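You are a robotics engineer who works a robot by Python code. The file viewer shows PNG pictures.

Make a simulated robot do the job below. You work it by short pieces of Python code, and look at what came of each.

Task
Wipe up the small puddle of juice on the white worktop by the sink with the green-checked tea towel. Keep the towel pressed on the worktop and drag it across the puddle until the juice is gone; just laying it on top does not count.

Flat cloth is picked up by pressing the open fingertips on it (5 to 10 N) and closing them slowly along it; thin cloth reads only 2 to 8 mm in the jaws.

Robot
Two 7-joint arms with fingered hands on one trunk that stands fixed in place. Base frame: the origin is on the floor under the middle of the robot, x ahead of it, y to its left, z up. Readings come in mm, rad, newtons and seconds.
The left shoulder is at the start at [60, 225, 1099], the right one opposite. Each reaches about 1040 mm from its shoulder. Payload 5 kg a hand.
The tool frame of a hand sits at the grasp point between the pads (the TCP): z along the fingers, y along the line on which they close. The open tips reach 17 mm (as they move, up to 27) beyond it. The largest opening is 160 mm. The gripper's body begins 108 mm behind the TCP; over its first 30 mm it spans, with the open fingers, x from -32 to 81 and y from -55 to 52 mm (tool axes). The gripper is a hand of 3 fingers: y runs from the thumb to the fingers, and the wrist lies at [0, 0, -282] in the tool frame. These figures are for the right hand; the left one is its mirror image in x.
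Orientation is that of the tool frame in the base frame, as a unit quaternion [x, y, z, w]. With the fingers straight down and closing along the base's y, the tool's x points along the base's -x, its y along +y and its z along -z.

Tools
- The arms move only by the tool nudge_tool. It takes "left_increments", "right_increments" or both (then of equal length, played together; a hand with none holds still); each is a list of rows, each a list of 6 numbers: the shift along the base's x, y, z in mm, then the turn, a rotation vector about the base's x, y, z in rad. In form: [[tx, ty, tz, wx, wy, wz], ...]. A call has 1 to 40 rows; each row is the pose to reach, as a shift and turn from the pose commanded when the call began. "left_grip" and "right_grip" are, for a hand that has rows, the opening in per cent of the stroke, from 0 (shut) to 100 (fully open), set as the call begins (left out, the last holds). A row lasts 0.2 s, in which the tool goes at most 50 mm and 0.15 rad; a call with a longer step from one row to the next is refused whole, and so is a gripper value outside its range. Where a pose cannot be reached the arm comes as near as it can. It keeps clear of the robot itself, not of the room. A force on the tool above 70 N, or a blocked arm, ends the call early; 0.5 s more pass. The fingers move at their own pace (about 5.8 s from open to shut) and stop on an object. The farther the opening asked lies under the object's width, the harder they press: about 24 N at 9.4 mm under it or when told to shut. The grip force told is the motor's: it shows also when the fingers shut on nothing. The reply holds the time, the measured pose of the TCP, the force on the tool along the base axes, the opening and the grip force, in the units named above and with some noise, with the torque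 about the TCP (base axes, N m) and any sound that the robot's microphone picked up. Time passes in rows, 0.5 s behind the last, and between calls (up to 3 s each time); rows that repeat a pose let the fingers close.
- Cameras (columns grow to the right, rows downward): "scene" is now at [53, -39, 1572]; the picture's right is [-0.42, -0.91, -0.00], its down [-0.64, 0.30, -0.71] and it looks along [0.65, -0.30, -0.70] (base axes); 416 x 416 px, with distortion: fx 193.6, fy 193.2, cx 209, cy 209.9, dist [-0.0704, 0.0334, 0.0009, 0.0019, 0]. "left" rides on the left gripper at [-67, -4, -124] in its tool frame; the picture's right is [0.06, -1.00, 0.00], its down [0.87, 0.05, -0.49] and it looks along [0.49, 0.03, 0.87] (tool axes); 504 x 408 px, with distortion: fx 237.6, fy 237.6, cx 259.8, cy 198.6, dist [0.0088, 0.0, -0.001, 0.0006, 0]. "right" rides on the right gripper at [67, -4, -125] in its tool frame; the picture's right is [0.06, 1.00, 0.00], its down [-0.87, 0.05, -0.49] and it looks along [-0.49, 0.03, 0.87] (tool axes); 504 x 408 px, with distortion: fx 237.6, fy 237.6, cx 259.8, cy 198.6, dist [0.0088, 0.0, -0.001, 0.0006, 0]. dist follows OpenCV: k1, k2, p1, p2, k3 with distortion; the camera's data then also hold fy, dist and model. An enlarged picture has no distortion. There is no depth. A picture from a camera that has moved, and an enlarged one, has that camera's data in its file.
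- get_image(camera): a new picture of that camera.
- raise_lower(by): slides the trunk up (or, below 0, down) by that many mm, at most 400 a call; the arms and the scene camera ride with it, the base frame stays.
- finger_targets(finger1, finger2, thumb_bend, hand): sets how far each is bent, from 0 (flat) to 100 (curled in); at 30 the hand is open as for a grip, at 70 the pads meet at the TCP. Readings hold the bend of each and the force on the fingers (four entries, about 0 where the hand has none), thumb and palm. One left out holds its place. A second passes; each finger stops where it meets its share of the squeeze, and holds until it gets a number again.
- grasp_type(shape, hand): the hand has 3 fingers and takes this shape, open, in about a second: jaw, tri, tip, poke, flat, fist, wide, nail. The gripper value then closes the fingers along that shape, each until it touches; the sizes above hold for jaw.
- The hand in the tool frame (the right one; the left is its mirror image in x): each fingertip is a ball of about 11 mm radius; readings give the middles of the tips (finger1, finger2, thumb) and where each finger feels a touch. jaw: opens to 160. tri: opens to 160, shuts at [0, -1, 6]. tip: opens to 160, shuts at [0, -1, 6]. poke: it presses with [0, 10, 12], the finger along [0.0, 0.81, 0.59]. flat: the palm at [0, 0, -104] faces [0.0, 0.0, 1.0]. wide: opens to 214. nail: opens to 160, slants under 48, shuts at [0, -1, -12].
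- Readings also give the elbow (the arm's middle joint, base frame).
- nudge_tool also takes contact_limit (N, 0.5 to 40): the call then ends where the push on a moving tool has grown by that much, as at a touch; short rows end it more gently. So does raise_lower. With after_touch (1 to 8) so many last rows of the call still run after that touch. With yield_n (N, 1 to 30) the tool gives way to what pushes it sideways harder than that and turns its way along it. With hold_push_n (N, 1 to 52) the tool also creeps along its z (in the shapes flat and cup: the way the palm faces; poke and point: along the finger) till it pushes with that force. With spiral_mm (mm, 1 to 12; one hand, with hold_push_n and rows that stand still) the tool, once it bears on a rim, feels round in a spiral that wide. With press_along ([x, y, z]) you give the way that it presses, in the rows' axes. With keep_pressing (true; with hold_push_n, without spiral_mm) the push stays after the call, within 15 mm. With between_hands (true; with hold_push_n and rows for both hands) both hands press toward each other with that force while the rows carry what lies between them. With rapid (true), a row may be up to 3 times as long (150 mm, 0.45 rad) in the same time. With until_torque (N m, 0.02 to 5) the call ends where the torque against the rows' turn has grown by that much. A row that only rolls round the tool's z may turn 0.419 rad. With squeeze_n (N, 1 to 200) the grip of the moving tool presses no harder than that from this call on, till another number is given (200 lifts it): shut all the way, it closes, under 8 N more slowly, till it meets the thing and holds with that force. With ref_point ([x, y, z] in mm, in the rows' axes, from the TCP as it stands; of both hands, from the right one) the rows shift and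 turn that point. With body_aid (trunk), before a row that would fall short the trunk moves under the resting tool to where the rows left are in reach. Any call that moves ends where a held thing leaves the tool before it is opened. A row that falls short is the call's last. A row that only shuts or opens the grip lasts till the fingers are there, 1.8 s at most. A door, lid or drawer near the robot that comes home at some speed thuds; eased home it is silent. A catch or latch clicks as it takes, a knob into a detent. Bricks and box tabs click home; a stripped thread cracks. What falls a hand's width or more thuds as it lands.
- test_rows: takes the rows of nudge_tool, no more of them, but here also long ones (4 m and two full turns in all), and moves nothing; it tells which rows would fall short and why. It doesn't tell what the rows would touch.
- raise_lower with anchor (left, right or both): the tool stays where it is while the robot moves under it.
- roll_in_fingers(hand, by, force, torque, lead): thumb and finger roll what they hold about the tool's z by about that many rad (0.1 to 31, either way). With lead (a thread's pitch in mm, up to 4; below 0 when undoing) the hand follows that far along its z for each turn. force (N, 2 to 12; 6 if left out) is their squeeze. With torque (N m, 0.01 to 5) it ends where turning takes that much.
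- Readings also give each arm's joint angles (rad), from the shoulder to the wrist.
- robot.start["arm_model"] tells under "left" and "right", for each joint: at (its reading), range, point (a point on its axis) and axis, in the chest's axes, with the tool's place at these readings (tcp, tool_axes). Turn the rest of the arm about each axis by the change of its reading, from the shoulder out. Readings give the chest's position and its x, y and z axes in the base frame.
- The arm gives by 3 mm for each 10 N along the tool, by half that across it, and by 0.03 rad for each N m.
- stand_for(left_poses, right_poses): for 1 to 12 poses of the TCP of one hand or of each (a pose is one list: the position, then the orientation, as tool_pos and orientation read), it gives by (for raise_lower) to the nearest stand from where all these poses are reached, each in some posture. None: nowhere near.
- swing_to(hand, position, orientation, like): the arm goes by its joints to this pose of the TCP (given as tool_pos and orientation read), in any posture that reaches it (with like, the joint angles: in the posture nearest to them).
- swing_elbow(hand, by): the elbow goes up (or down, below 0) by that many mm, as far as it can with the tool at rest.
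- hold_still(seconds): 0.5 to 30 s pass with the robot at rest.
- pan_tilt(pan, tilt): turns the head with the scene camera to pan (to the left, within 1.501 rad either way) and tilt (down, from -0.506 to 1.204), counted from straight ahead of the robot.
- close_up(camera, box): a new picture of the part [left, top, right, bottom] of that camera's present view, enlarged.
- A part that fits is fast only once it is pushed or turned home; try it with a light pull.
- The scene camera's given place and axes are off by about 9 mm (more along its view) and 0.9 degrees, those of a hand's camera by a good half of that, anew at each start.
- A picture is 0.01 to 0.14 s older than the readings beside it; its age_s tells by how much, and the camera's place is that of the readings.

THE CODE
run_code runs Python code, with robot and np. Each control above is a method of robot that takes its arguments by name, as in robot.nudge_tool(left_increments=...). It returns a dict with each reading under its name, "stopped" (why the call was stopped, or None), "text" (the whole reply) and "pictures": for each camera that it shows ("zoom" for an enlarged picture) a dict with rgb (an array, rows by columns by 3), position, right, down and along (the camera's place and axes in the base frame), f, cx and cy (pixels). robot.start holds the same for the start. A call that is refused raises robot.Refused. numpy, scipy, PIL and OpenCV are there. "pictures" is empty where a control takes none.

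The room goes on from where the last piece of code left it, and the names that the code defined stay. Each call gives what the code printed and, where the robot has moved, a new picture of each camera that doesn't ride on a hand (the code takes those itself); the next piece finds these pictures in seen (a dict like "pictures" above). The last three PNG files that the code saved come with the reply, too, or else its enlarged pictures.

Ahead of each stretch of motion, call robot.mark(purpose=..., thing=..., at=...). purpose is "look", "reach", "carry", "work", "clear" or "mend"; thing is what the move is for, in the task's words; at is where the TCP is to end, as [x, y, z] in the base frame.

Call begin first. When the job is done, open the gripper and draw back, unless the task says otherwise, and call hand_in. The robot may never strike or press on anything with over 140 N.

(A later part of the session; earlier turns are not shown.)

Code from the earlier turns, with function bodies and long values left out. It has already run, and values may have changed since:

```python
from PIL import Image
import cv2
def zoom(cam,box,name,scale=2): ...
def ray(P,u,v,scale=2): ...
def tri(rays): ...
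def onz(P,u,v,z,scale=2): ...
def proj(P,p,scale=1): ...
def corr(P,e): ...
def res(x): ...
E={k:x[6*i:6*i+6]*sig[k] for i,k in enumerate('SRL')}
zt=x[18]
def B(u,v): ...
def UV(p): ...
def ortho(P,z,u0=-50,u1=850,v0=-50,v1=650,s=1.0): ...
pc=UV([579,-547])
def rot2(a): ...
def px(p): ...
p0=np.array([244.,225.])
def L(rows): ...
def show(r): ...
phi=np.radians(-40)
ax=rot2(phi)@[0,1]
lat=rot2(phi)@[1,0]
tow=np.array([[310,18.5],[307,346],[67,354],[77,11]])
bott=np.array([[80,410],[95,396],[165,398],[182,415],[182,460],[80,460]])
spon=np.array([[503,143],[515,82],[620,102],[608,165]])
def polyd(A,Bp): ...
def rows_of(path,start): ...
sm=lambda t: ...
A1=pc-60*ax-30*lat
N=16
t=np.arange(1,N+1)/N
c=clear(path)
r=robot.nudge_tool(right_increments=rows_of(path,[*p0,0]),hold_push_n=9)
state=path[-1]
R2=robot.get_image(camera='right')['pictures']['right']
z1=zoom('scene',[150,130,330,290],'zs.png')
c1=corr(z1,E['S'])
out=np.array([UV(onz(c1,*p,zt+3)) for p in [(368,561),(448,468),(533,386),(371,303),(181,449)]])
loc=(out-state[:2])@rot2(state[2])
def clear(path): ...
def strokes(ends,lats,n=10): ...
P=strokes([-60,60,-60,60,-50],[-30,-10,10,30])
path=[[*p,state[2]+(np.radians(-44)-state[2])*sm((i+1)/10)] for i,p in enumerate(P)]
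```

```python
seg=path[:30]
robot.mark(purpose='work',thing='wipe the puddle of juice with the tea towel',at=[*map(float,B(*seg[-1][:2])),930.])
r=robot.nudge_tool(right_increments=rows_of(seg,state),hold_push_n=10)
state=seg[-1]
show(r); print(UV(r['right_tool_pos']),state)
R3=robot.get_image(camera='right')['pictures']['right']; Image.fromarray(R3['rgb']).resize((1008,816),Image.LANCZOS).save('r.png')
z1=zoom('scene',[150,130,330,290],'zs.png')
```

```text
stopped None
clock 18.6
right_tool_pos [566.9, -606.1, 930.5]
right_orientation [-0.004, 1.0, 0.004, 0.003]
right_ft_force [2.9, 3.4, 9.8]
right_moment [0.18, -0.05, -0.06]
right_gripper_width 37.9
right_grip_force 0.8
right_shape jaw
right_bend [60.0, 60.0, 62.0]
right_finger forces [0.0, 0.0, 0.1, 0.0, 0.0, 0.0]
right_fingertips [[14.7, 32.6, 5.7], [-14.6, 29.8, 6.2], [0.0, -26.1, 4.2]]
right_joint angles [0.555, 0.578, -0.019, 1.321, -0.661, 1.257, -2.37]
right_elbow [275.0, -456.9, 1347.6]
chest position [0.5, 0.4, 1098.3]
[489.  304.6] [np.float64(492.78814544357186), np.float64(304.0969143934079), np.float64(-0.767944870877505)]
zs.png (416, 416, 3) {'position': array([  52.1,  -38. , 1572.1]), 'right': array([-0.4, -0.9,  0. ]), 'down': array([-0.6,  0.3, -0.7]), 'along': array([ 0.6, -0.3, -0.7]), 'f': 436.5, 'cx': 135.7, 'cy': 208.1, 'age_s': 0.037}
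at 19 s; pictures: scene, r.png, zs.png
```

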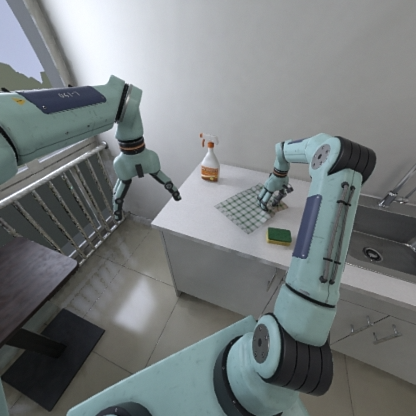

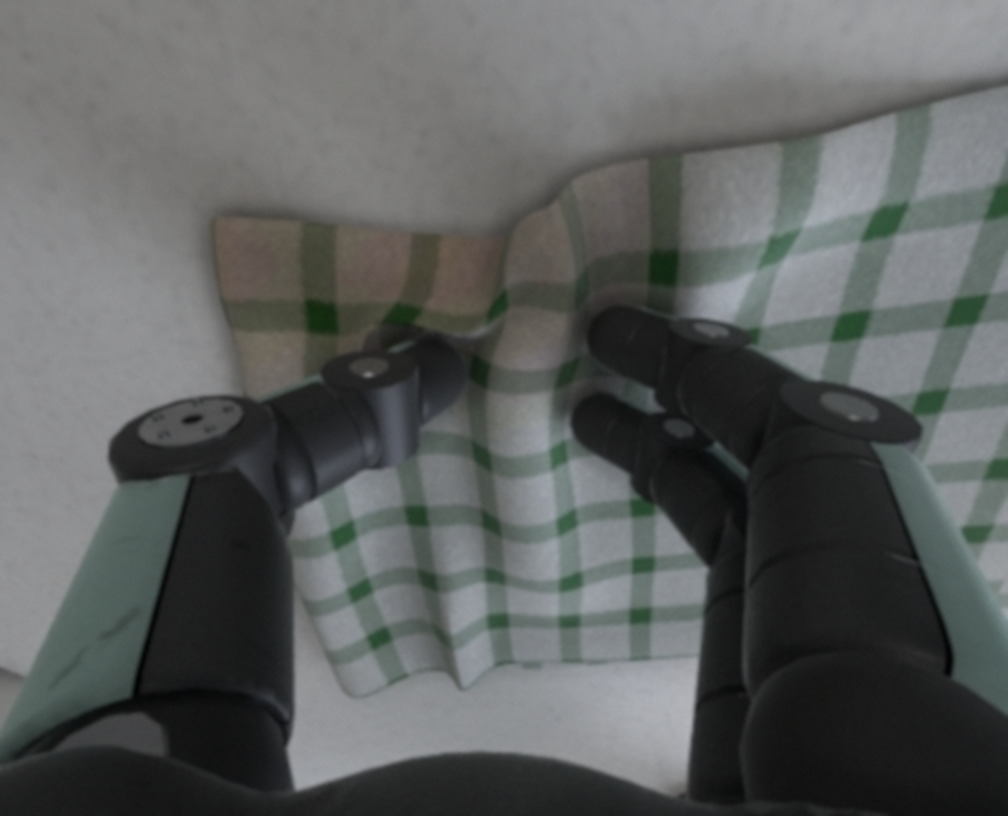

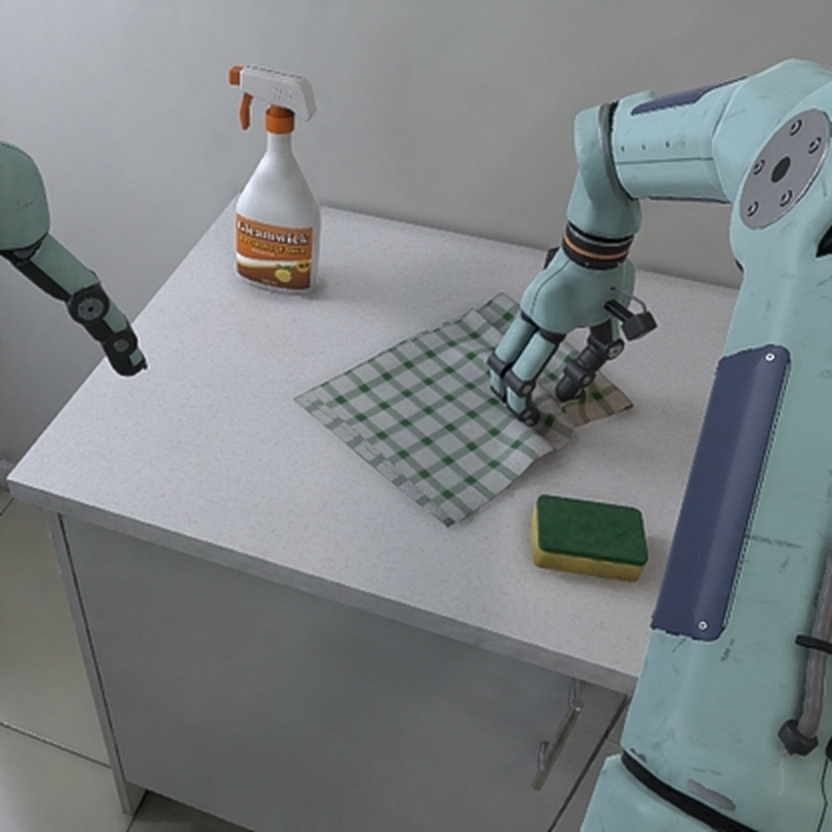

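```python
c1=corr(z1,E['S'])
out=np.array([UV(onz(c1,*p,zt+3)) for p in [(448,526),(505,492),(565,446),(634,406),(502,293),(294,400)]]);print(out)
loc=(out-state[:2])@rot2(state[2]);print(loc)
from scipy.interpolate import PchipInterpolator, CubicSpline
way=np.array([state,[*(pc+35*ax+29*lat),np.radians(-44)],[*(pc-5*ax+30*lat),np.radians(-44)],[*(pc-40*ax+22*lat),np.radians(-42)],[375,229,np.radians(-28)],[315,232,np.radians(-14)]],float)
dd=np.r_[0,np.cumsum(np.linalg.norm(np.diff(way[:,:2],axis=0),axis=1))]
f=PchipInterpolator(dd,way)
N=22;tt=np.arange(1,N+1)/N
seg=f(dd[-1]*(0.4*tt+0.6*sm(tt)))
print(seg[:,:2].T); print(clear(seg))
```

```text
[[429.4  97.7]
 [472.2 160.6]
 [518.9 247. ]
 [580.8 336.7]
 [407.4 492.4]
 [231.2 209.7]]
[[  97.8 -192.5]
 [  84.9 -117.5]
 [  58.4  -23. ]
 [  40.7   84.6]
 [-192.2   76.1]
 [-122.6 -249.6]]
[[491.6 489.7 486.9 483.3 478.4 471.8 464.  455.6 446.1 435.7 424.3 411.8
  398.9 386.  373.9 362.5 351.9 342.2 333.5 325.9 319.7 315. ]
 [299.4 293.4 286.3 278.6 270.4 261.8 253.2 244.7 234.9 227.4 226.3 226.8
  227.5 228.4 229.1 229.6 230.2 230.6 231.1 231.5 231.8 232. ]]
(35.925183872195944, 31.644260159767754, np.float64(12.958242719044478), np.float64(487.69559605381755))
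at 19 s; pictures: none, as the robot has not moved
```

```python
way[-2]=[380,227,np.radians(-27)]; way[-1]=[328,228,np.radians(-10)]
dd=np.r_[0,np.cumsum(np.linalg.norm(np.diff(way[:,:2],axis=0),axis=1))]
f=PchipInterpolator(dd,way)
N=20;tt=np.arange(1,N+1)/N
seg=f(dd[-1]*(0.4*tt+0.6*sm(tt)));print(clear(seg))
robot.mark(purpose='work',thing='wipe the puddle of juice with the tea towel',at=[*map(float,B(*seg[-1][:2])),930.])
r=robot.nudge_tool(right_increments=rows_of(seg,state),hold_push_n=10)
state=list(seg[-1])
show(r); print(UV(r['right_tool_pos']),state)
R4=robot.get_image(camera='right')['pictures']['right']; Image.fromarray(R4['rgb']).resize((1008,816),Image.LANCZOS).save('r.png')
z1=zoom('scene',[150,130,330,290],'zs.png')
z2=zoom('scene',[225,175,295,245],'zs2.png')
```

```text
(47.06446022225861, 31.641153198412916, np.float64(3.4772325437283484), np.float64(487.4617489133889))
stopped None
clock 23.1
right_tool_pos [627.6, -440.9, 931.1]
right_orientation [-0.295, 0.956, 0.0, -0.001]
right_ft_force [-2.3, -2.9, 10.4]
right_moment [-0.15, -0.03, -0.12]
right_gripper_width 38.0
right_grip_force 0.1
right_shape jaw
right_bend [61.0, 62.0, 61.0]
right_finger forces [0.0, 0.0, 0.0, 0.2, 0.0, 0.1]
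right_fingertips [[15.2, 30.7, 5.9], [-15.0, 27.8, 5.4], [0.3, -28.4, 3.9]]
right_joint angles [0.344, 0.607, 0.098, 1.443, -0.799, 1.232, -2.552]
right_elbow [307.1, -410.0, 1359.3]
chest position [-1.5, -1.1, 1097.0]
[329.9 229.4] [np.float64(328.0), np.float64(228.0), np.float64(-0.174532925199433)]
zs.png (416, 416, 3) {'position': array([  51.4,  -39. , 1572.1]), 'right': array([-0.4, -0.9, -0. ]), 'down': array([-0.6,  0.3, -0.7]), 'along': array([ 0.6, -0.3, -0.7]), 'f': 436.5, 'cx': 135.7, 'cy': 208.1, 'age_s': 0.02}
zs2.png (416, 416, 3) {'position': array([  51.4,  -39. , 1572.1]), 'right': array([-0.4, -0.9, -0. ]), 'down': array([-0.6,  0.3, -0.7]), 'along': array([ 0.6, -0.3, -0.7]), 'f': 1133.0, 'cx': -93.8, 'cy': 207.4, 'age_s': 0.02}
at 23 s; pictures: scene, r.png, zs.png, zs2.png
```

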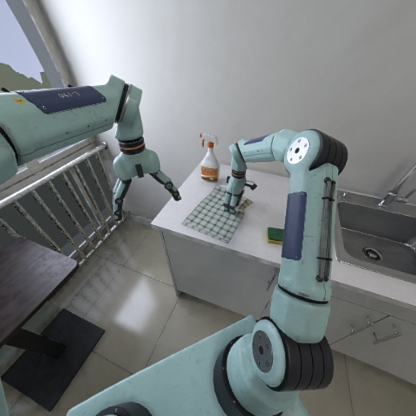

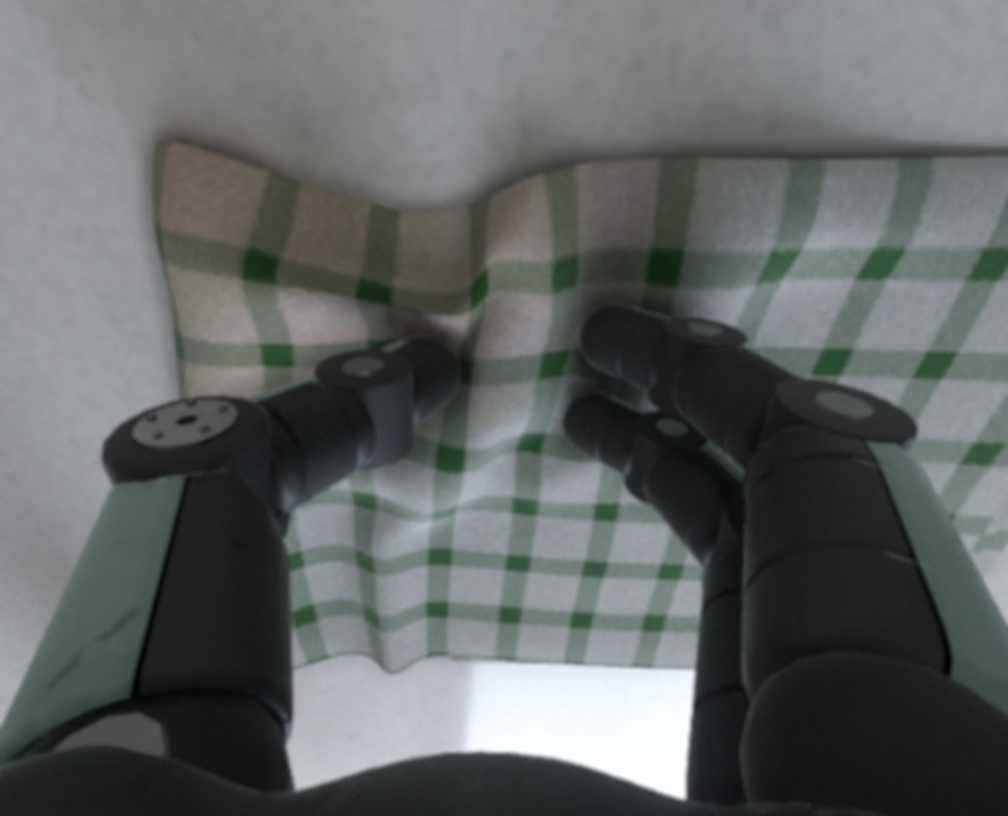

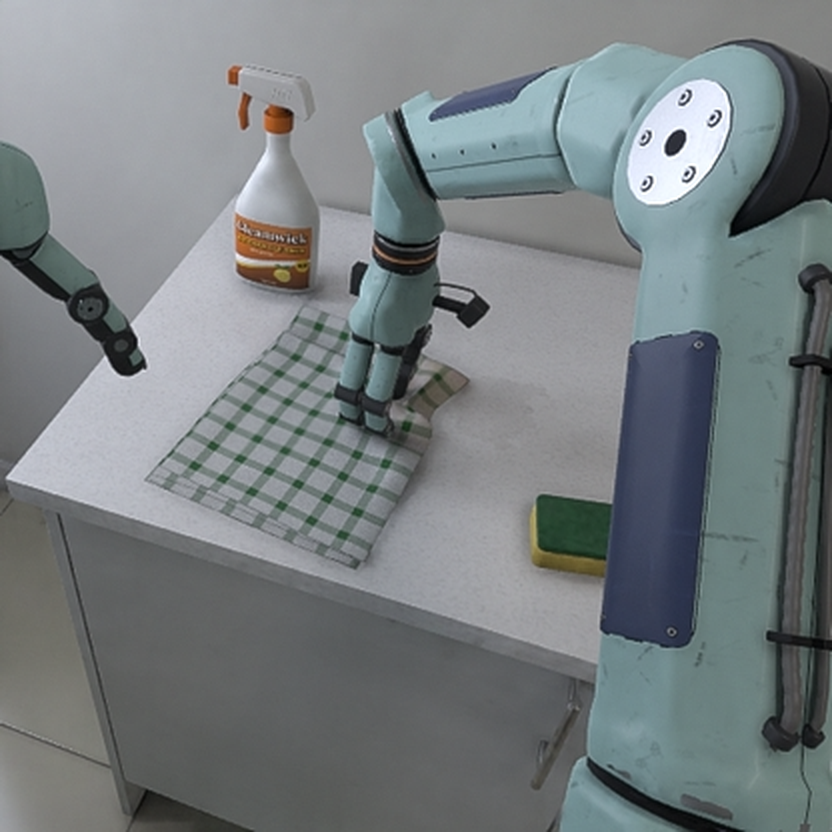

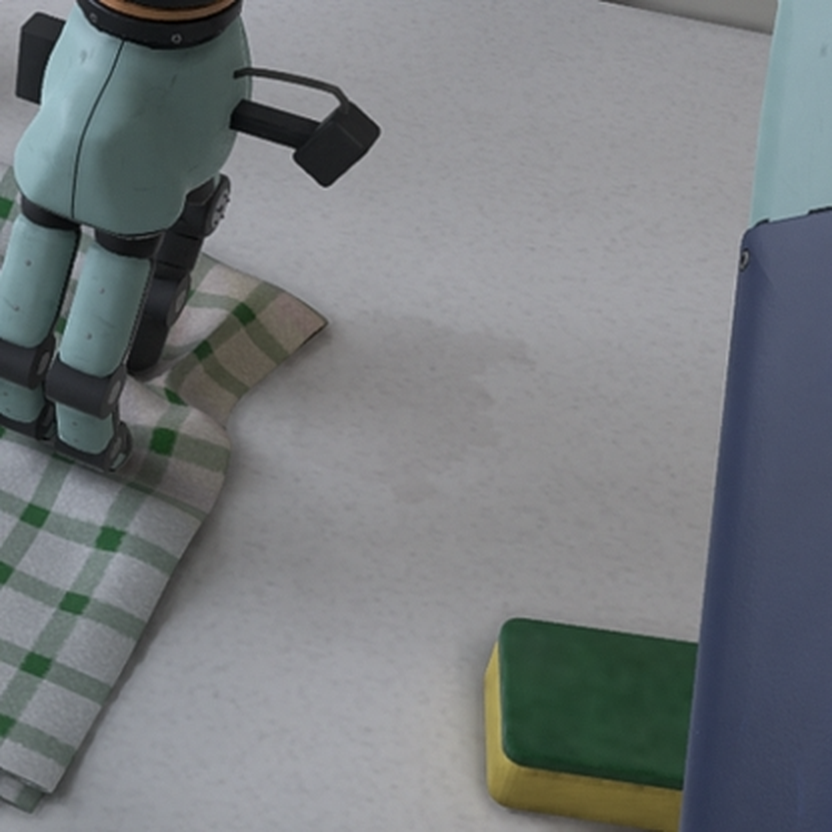

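```python
def film(name,box=[215,170,305,250],n=6):
    Ps=[robot.close_up(camera='scene',box=box)['pictures']['zoom'] for _ in range(n)]
    P=dict(Ps[0]);P['rgb']=np.mean([p['rgb'] for p in Ps],0).astype(np.float32)
    T=ortho(corr(P,E['S']),zt,250,650,80,480,2.0)
    G=cv2.GaussianBlur(T,(0,0),2.5)
    g=G.mean(2); ch=(G[...,0]-G[...,2])/(g+1e-3)*100
    a=np.clip((g-110)*4,0,255); b=np.clip((ch+5)*25,0,255)
    im=np.hstack([a,b]).astype(np.uint8); im=cv2.cvtColor(im,cv2.COLOR_GRAY2RGB)
    for off in(0,800):
        for u in range(300,650,50):
            for v in range(100,480,50): cv2.circle(im,(off+(u-250)*2,(480-v)*2),2,(255,0,0),-1)
            cv2.putText(im,str(u),(off+(u-250)*2-15,795),0,.5,(255,0,0))
        for v in range(100,480,50): cv2.putText(im,str(v),(off+2,(480-v)*2),0,.5,(255,0,0))
    Image.fromarray(im).save(name); return T
T1=film('film.png')
```

```text
at 23 s; pictures: film.png
```

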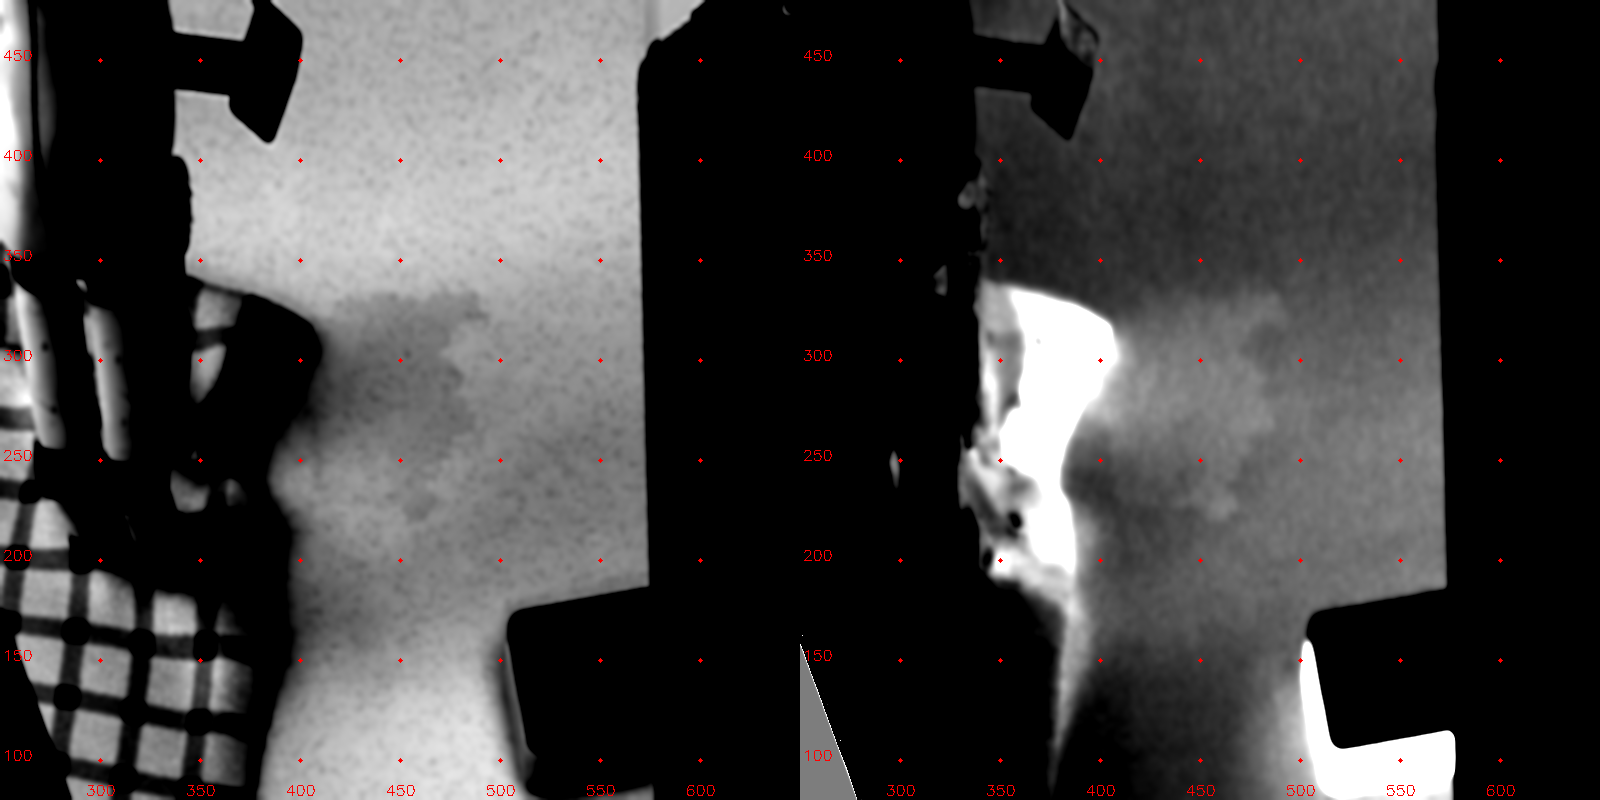

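```python
c1=corr(z1,E['S'])
out=np.array([UV(onz(c1,*p,zt+3)) for p in [(362,569),(420,460),(432,420),(470,380),(303,305),(146,481)]]);print(out)
locA=(out-state[:2])@rot2(state[2]); locB=loc.copy(); print(locA)
way=np.array([state,[365,230,np.radians(-14)],[400,231,np.radians(-30)],[435,234,np.radians(-43)],[*(pc+0*ax+36*lat),np.radians(-47)],[*(pc+45*ax+37*lat),np.radians(-47)],[*(pc+90*ax+30*lat),np.radians(-47)]],float)
dd=np.r_[0,np.cumsum(np.linalg.norm(np.diff(way[:,:2],axis=0),axis=1))]
f=PchipInterpolator(dd,way);N=18;tt=np.arange(1,N+1)/N
segA=list(f(dd[-1]*(0.4*tt+0.6*sm(tt))))
ends=[90,-20,115,-20,105,-25]; lats=[38,22,6,-10,-26,-42]
P=[]
for i in range(5):
    for k in range(1,11):
        q=k/10; a=ends[i]+(ends[i+1]-ends[i])*(1-np.cos(np.pi*q))/2
        b=lats[0]+sum((lats[j+1]-lats[j])*sm((i+q-j+.22)/.44) for j in range(5))
        P.append(np.r_[pc+a*ax+b*lat,np.radians(-47)])
seg1=segA+P[:20]
for loc in(locA,locB): print(clear(seg1[:5]),clear(seg1[5:]),clear(P[20:]))
```

```text
[[368.5  19.7]
 [384.  172.2]
 [381.3 234.4]
 [405.7 313.4]
 [182.7 376.8]
 [135.3  44. ]]
[[  76.1 -198.1]
 [  64.8  -45.2]
 [  51.4   15.5]
 [  61.7   97.6]
 [-168.9  121.3]
 [-157.8 -214.6]]
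(31.759329483403327, 80.53344512233207, np.float64(18.315773755330866), np.float64(401.44592704799663)) (106.29629946605074, 35.509187387829144, np.float64(20.09684715684324), np.float64(566.6231410364956)) (68.5261685507161, 82.72792507748163, np.float64(75.79055305116034), np.float64(580.3595089856983))
(56.165482106853815, 78.73406515426015, np.float64(4.343108542121854), np.float64(366.77958589972616)) (82.87831932898274, 27.0405818309255, np.float64(14.887084112921741), np.float64(552.8878064238901)) (76.97233782131401, 66.42736466428914, np.float64(63.677249519786784), np.float64(566.6241743730927))
at 23 s; pictures: none, as the robot has not moved
```

```python
seg=seg1
robot.mark(purpose='work',thing='wipe the last film of juice with the tea towel',at=[*map(float,B(*seg[-1][:2])),930.])
r=robot.nudge_tool(right_increments=rows_of(seg,state),hold_push_n=10)
state=list(seg[-1])
show(r); print(UV(r['right_tool_pos']),state)
R5=robot.get_image(camera='right')['pictures']['right']; Image.fromarray(R5['rgb']).resize((1008,816),Image.LANCZOS).save('r.png')
z1=zoom('scene',[150,130,330,290],'zs.png')
```

```text
stopped None
clock 31.1
right_tool_pos [589.4, -659.8, 930.5]
right_orientation [0.023, 1.0, 0.004, 0.002]
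right_ft_force [-2.7, 2.6, 11.2]
right_moment [0.16, 0.04, 0.02]
right_gripper_width 37.8
right_grip_force 0.6
right_shape jaw
right_bend [60.0, 60.0, 62.0]
right_finger forces [0.0, 0.1, 0.2, 0.0, 0.0, 0.0]
right_fingertips [[14.3, 32.2, 6.6], [-15.1, 30.2, 7.2], [0.5, -26.2, 3.1]]
right_joint angles [0.597, 0.716, -0.031, 1.025, -0.682, 1.431, -2.484]
right_elbow [299.8, -476.7, 1303.9]
chest position [-0.8, -0.0, 1099.1]
[510.6 358.7] [np.float64(511.2884862277141), np.float64(360.37068617805556), np.float64(-0.8203047484373349)]
zs.png (416, 416, 3) {'position': array([  51.2,  -37.9, 1572.1]), 'right': array([-0.4, -0.9,  0. ]), 'down': array([-0.6,  0.3, -0.7]), 'along': array([ 0.6, -0.3, -0.7]), 'f': 436.5, 'cx': 135.7, 'cy': 208.1, 'age_s': 0.04}
at 31 s; pictures: scene, r.png, zs.png
```

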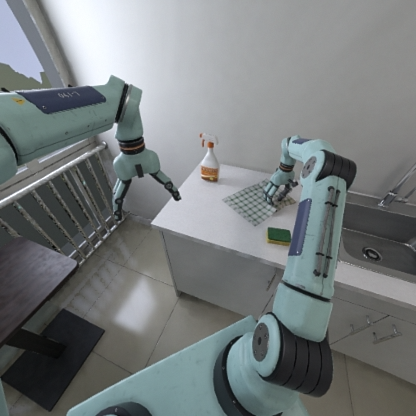

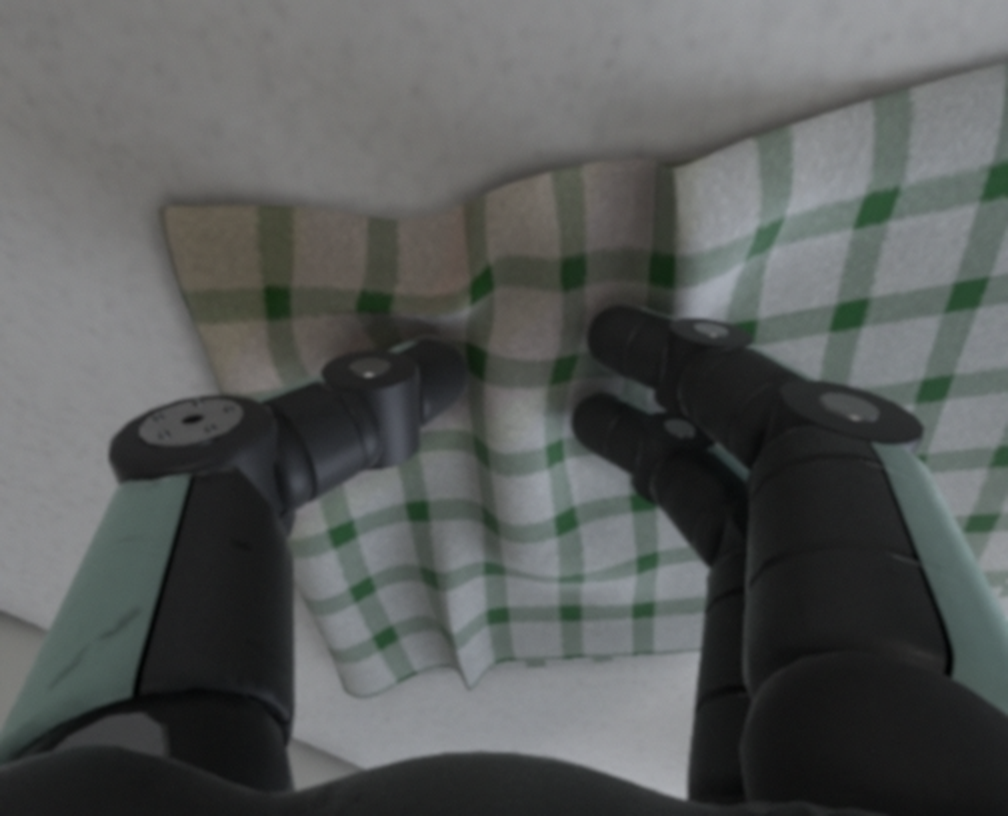

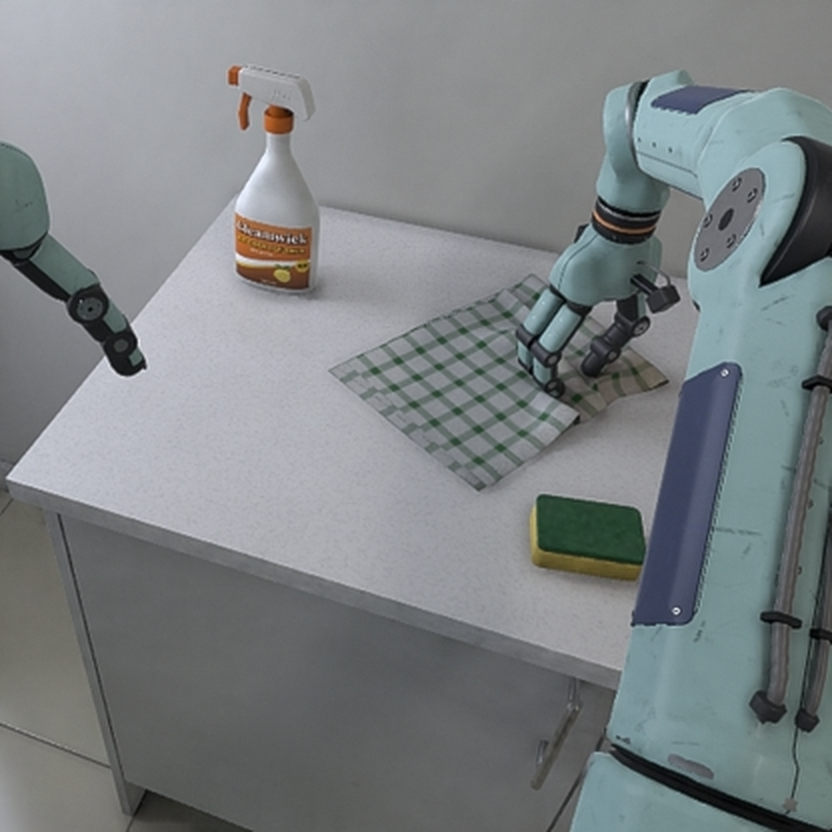

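```python
way=np.array([P[39],[*(pc+60*ax-42*lat),np.radians(-45)],[*(pc+10*ax-42*lat),np.radians(-38)],[*(pc-30*ax-42*lat),np.radians(-27)],[345,238,np.radians(-10)],[295,227,np.radians(0)]],float)
dd=np.r_[0,np.cumsum(np.linalg.norm(np.diff(way[:,:2],axis=0),axis=1))]
f=PchipInterpolator(dd,way);N=20;tt=np.arange(1,N+1)/N
seg=P[20:40]+list(f(dd[-1]*(0.4*tt+0.6*sm(tt))))
for loc in(locA,locB):
    c=clear(seg);print(c); assert c[0]>25 and c[1]>25
robot.mark(purpose='work',thing='wipe the last film of juice with the tea towel',at=[*map(float,B(*seg[-1][:2])),930.])
r=robot.nudge_tool(right_increments=rows_of(seg,state),hold_push_n=10)
state=list(seg[-1])
show(r); print(UV(r['right_tool_pos']),state)
z1=zoom('scene',[150,130,330,290],'zs.png')
z2=zoom('scene',[225,175,295,245],'zs2.png')
T2=film('film.png')
```

```text
(28.157850808765883, 82.72792507748163, np.float64(12.385417837801555), np.float64(579.531900115275))
(39.56408963414645, 66.42736466428914, np.float64(-22.595360184123336), np.float64(565.7965655026695))
stopped None
clock 39.7
right_tool_pos [649.9, -417.0, 930.4]
right_orientation [-0.379, 0.925, -0.004, 0.0]
right_ft_force [-3.2, -3.9, 12.0]
right_moment [-0.03, 0.03, 0.04]
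right_gripper_width 37.9
right_grip_force 0.1
right_shape jaw
right_bend [61.0, 62.0, 61.0]
right_finger forces [0.0, 0.0, 0.0, 0.0, 0.0, 0.0]
right_fingertips [[15.5, 29.0, 5.3], [-15.5, 28.7, 5.0], [-0.6, -29.1, 3.6]]
right_joint angles [0.307, 0.653, 0.12, 1.389, -0.833, 1.262, -2.684]
right_elbow [322.0, -402.5, 1348.1]
chest position [-1.1, 0.5, 1098.0]
[297.2 228. ] [np.float64(295.0), np.float64(226.99999999999997), np.float64(1.734723475976807e-18)]
zs.png (416, 416, 3) {'position': array([  51.1,  -39.1, 1572.1]), 'right': array([-0.4, -0.9, -0. ]), 'down': array([-0.6,  0.3, -0.7]), 'along': array([ 0.6, -0.3, -0.7]), 'f': 436.5, 'cx': 135.7, 'cy': 208.1, 'age_s': 0.042}
zs2.png (416, 416, 3) {'position': array([  51.1,  -39.1, 1572.1]), 'right': array([-0.4, -0.9, -0. ]), 'down': array([-0.6,  0.3, -0.7]), 'along': array([ 0.6, -0.3, -0.7]), 'f': 1133.0, 'cx': -93.8, 'cy': 207.4, 'age_s': 0.042}
at 40 s; pictures: scene, zs.png, zs2.png, film.png
```

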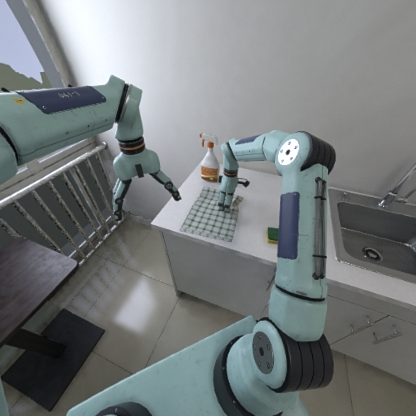

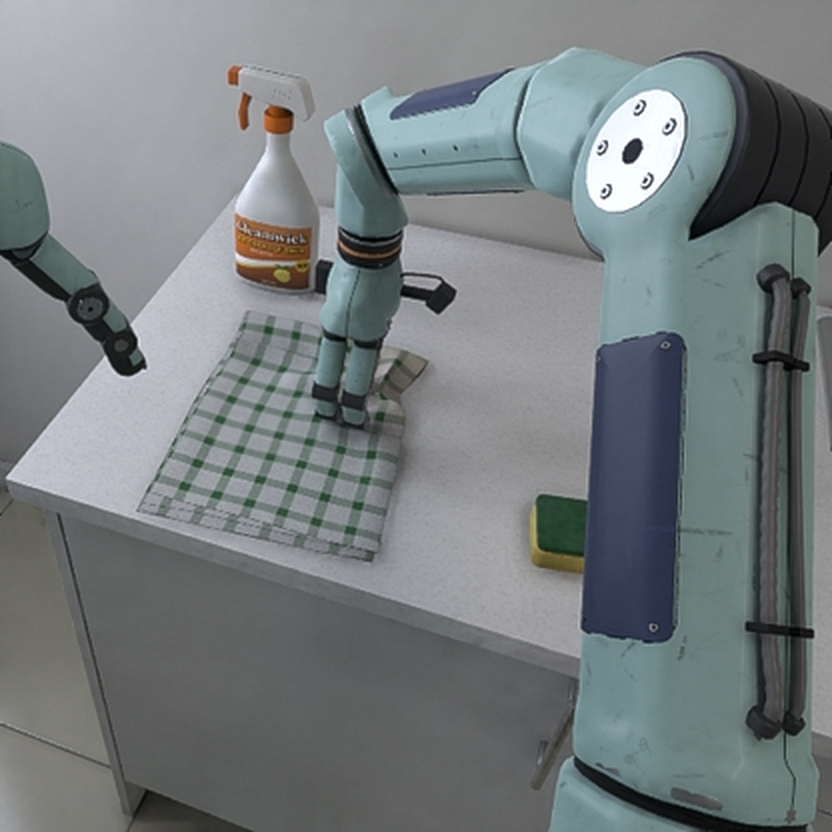

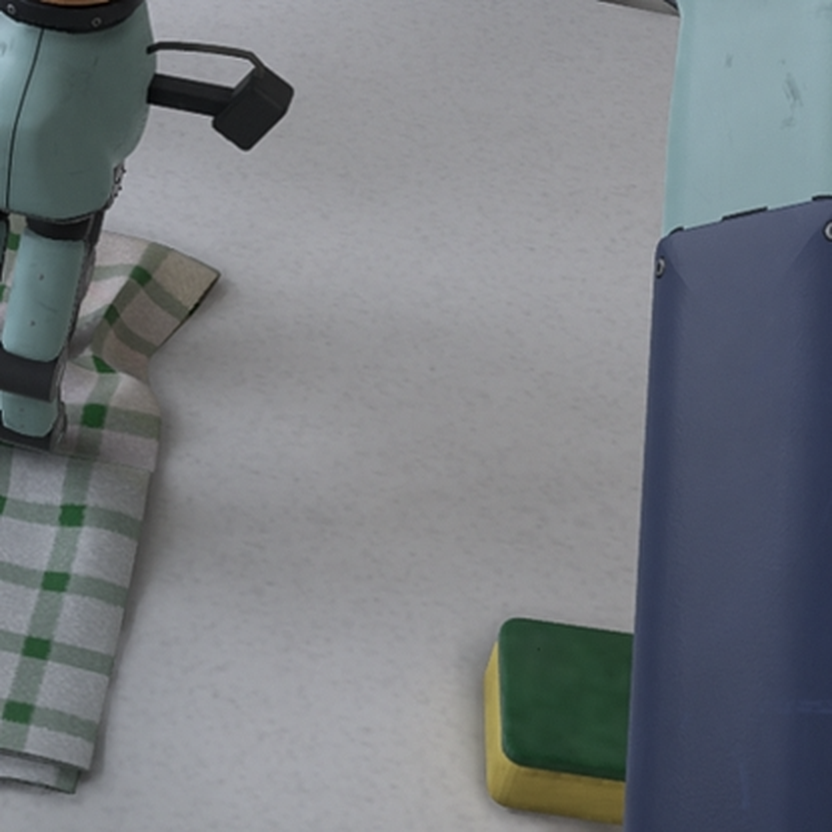

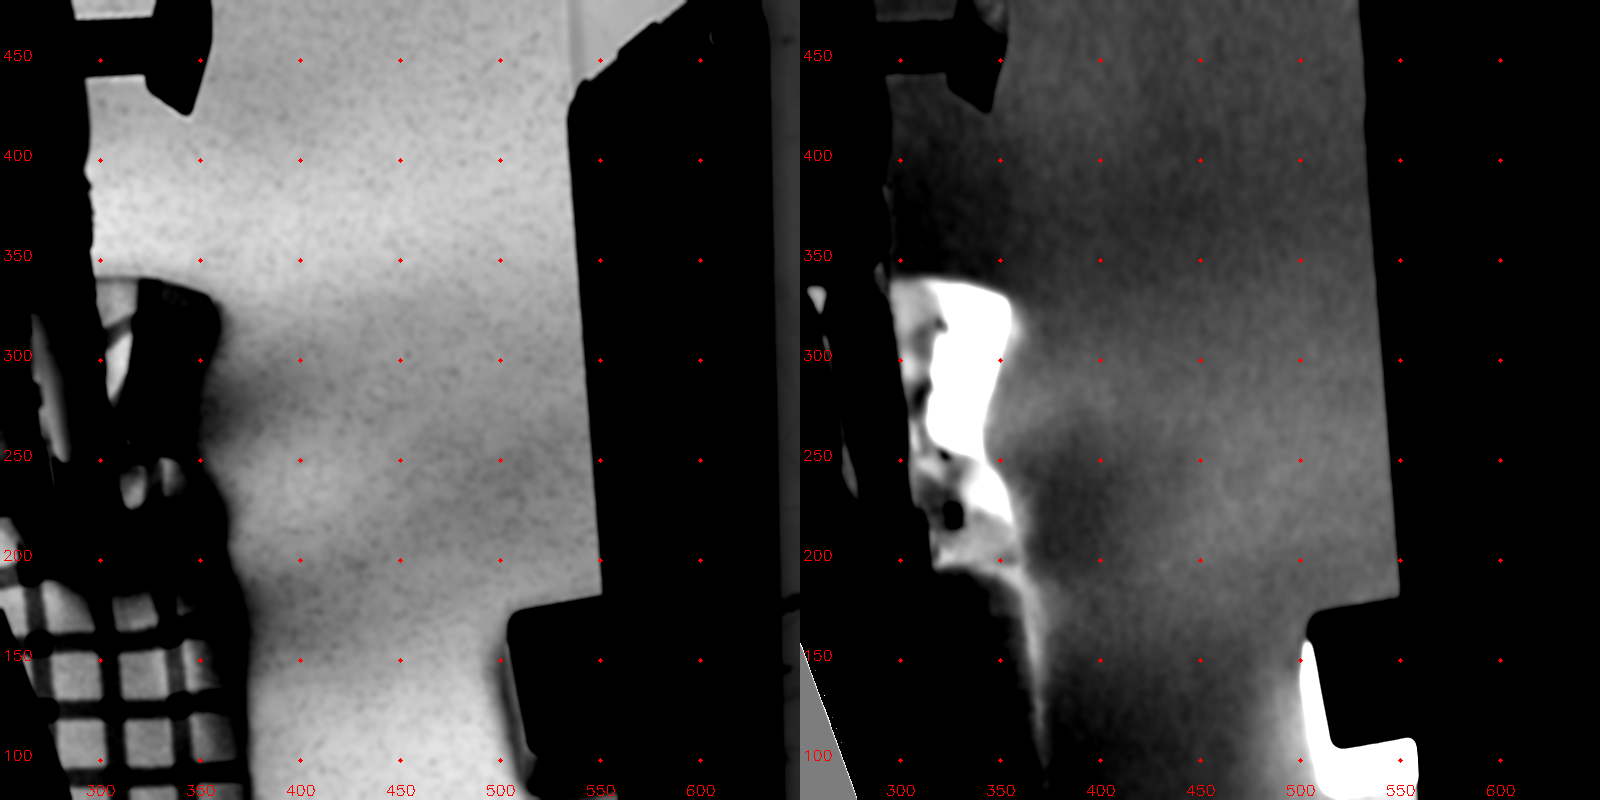

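```python
c1=corr(z1,E['S'])
out=np.array([UV(onz(c1,*p,zt+3)) for p in [(374,561),(405,420),(428,362),(246,311),(137,509)]]);print(out)
loc=(out-state[:2])@rot2(state[2])
home=np.array([245,238,np.radians(-4)]);N=7
seg=[np.array(state)+(home-state)*sm(k/N) for k in range(1,N+1)]
c=clear(seg);print(c,clear(seg[-1:]));assert c[0]>22
robot.mark(purpose='carry',thing='green-checked tea towel back to its place',at=[*map(float,B(*home[:2])),931.])
r=robot.nudge_tool(right_increments=rows_of(seg,state),hold_push_n=8)
state=list(home);show(r)
if r['stopped'] is None:
    here=np.array(r['right_tool_pos']); d=np.array([-150.,10.,200.])
    robot.mark(purpose='clear',thing='green-checked tea towel',at=list(map(float,here+d)))
    N=19
    rows=[[d[0]*sm((k/N-.15)/.85),d[1]*sm((k/N-.15)/.85),d[2]*np.sin(np.pi/2*k/N)*min(1,(k+1)/4),0,0,0] for k in range(1,N+1)]
    r=robot.nudge_tool(right_increments=L(rows),right_grip=100);show(r)
R6=robot.get_image(camera='right')['pictures']['right']; Image.fromarray(R6['rgb']).resize((1008,816),Image.LANCZOS).save('r.png')
z1=zoom('scene',[150,130,330,290],'zs.png')
T3=film('film.png')
```

```text
[[376.4  32.3]
 [354.5 223.8]
 [354.2 326.7]
 [121.6 339.7]
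 [144.1   8.3]]
(35.15392621234687, 141.46628194103263, np.float64(9.50060971553691), np.float64(362.4772010746537)) (35.15392621234687, 194.82478124099907, np.float64(30.365904454236897), np.float64(362.4772010746537))
stopped None
clock 41.5
right_tool_pos [692.9, -389.2, 929.9]
right_orientation [-0.345, 0.939, 0.0, -0.001]
right_ft_force [-3.3, -2.2, 8.7]
right_moment [0.0, 0.01, 0.03]
right_gripper_width 37.7
right_grip_force 0.4
right_shape jaw
right_bend [61.0, 61.0, 61.0]
right_finger forces [0.0, 0.0, 0.1, 0.0, 0.1, 0.1]
right_fingertips [[14.9, 30.5, 5.8], [-15.7, 29.4, 5.7], [0.2, -28.0, 4.0]]
right_joint angles [0.239, 0.761, 0.106, 1.211, -0.845, 1.365, -2.639]
right_elbow [355.9, -380.1, 1324.7]
chest position [-1.0, 0.6, 1098.0]
stopped None
clock 45.7
right_tool_pos [544.9, -378.3, 1126.8]
right_orientation [-0.345, 0.939, 0.002, 0.0]
right_ft_force [-0.6, 0.2, -0.3]
right_moment [0.0, -0.01, -0.01]
right_gripper_width 159.9
right_grip_force 0.1
right_shape jaw
right_bend [30.0, 30.0, 30.0]
right_finger forces [0.0, 0.0, 0.1, 0.0, 0.0, 0.0]
right_fingertips [[15.7, 90.5, 6.1], [-14.9, 89.9, 7.3], [0.1, -91.8, 5.3]]
right_joint angles [0.169, 0.241, 0.112, 1.545, -0.862, 1.614, -2.735]
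right_elbow [191.9, -374.2, 1448.6]
chest position [0.4, -0.8, 1098.1]
zs.png (416, 416, 3) {'position': array([  52.1,  -39.1, 1572. ]), 'right': array([-0.4, -0.9, -0. ]), 'down': array([-0.6,  0.3, -0.7]), 'along': array([ 0.6, -0.3, -0.7]), 'f': 436.5, 'cx': 135.7, 'cy': 208.1, 'age_s': 0.036}
at 46 s; pictures: scene, r.png, zs.png, film.png
```

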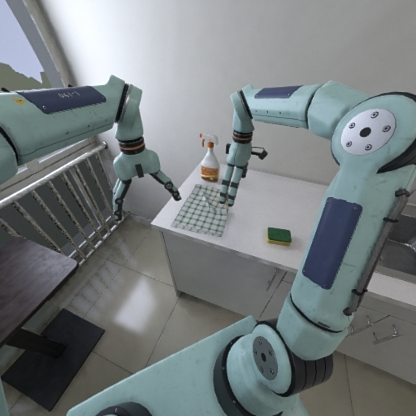

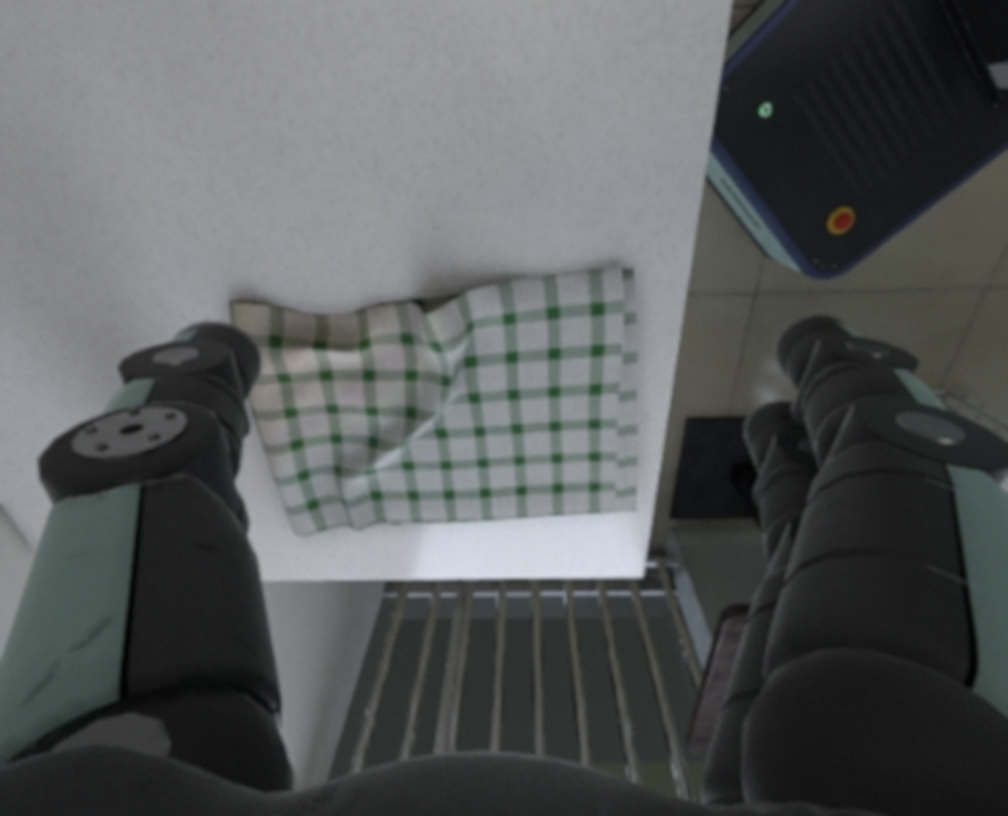

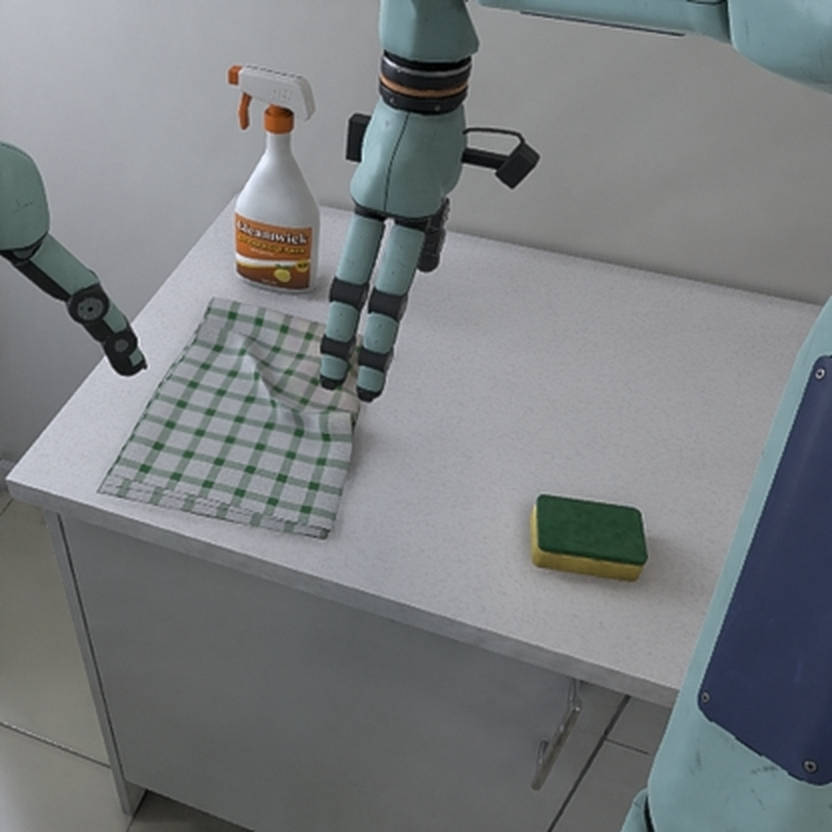

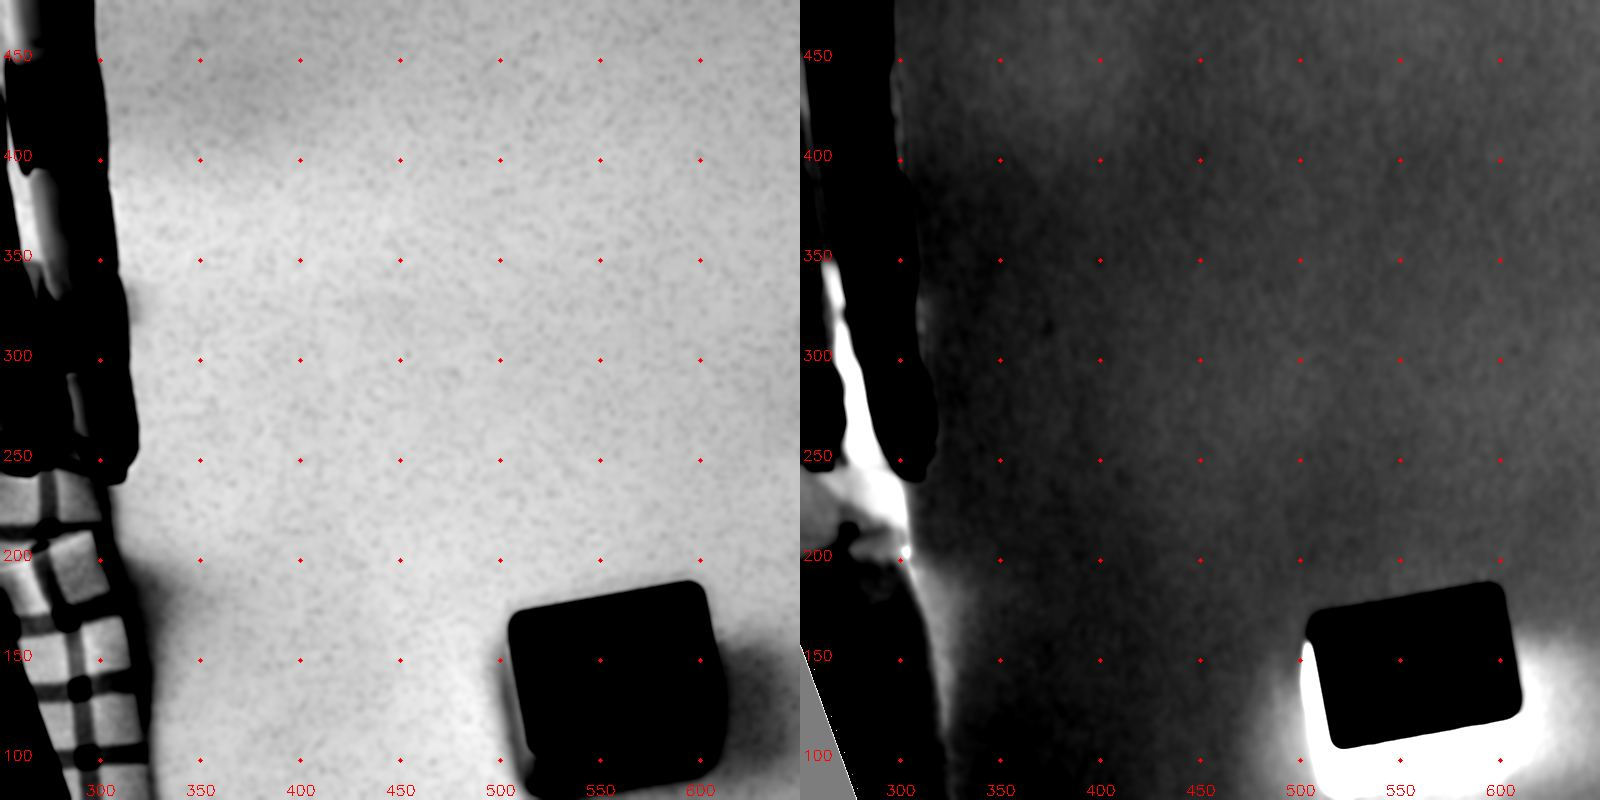

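Request:
hand_in()

```text
Handed in.
```

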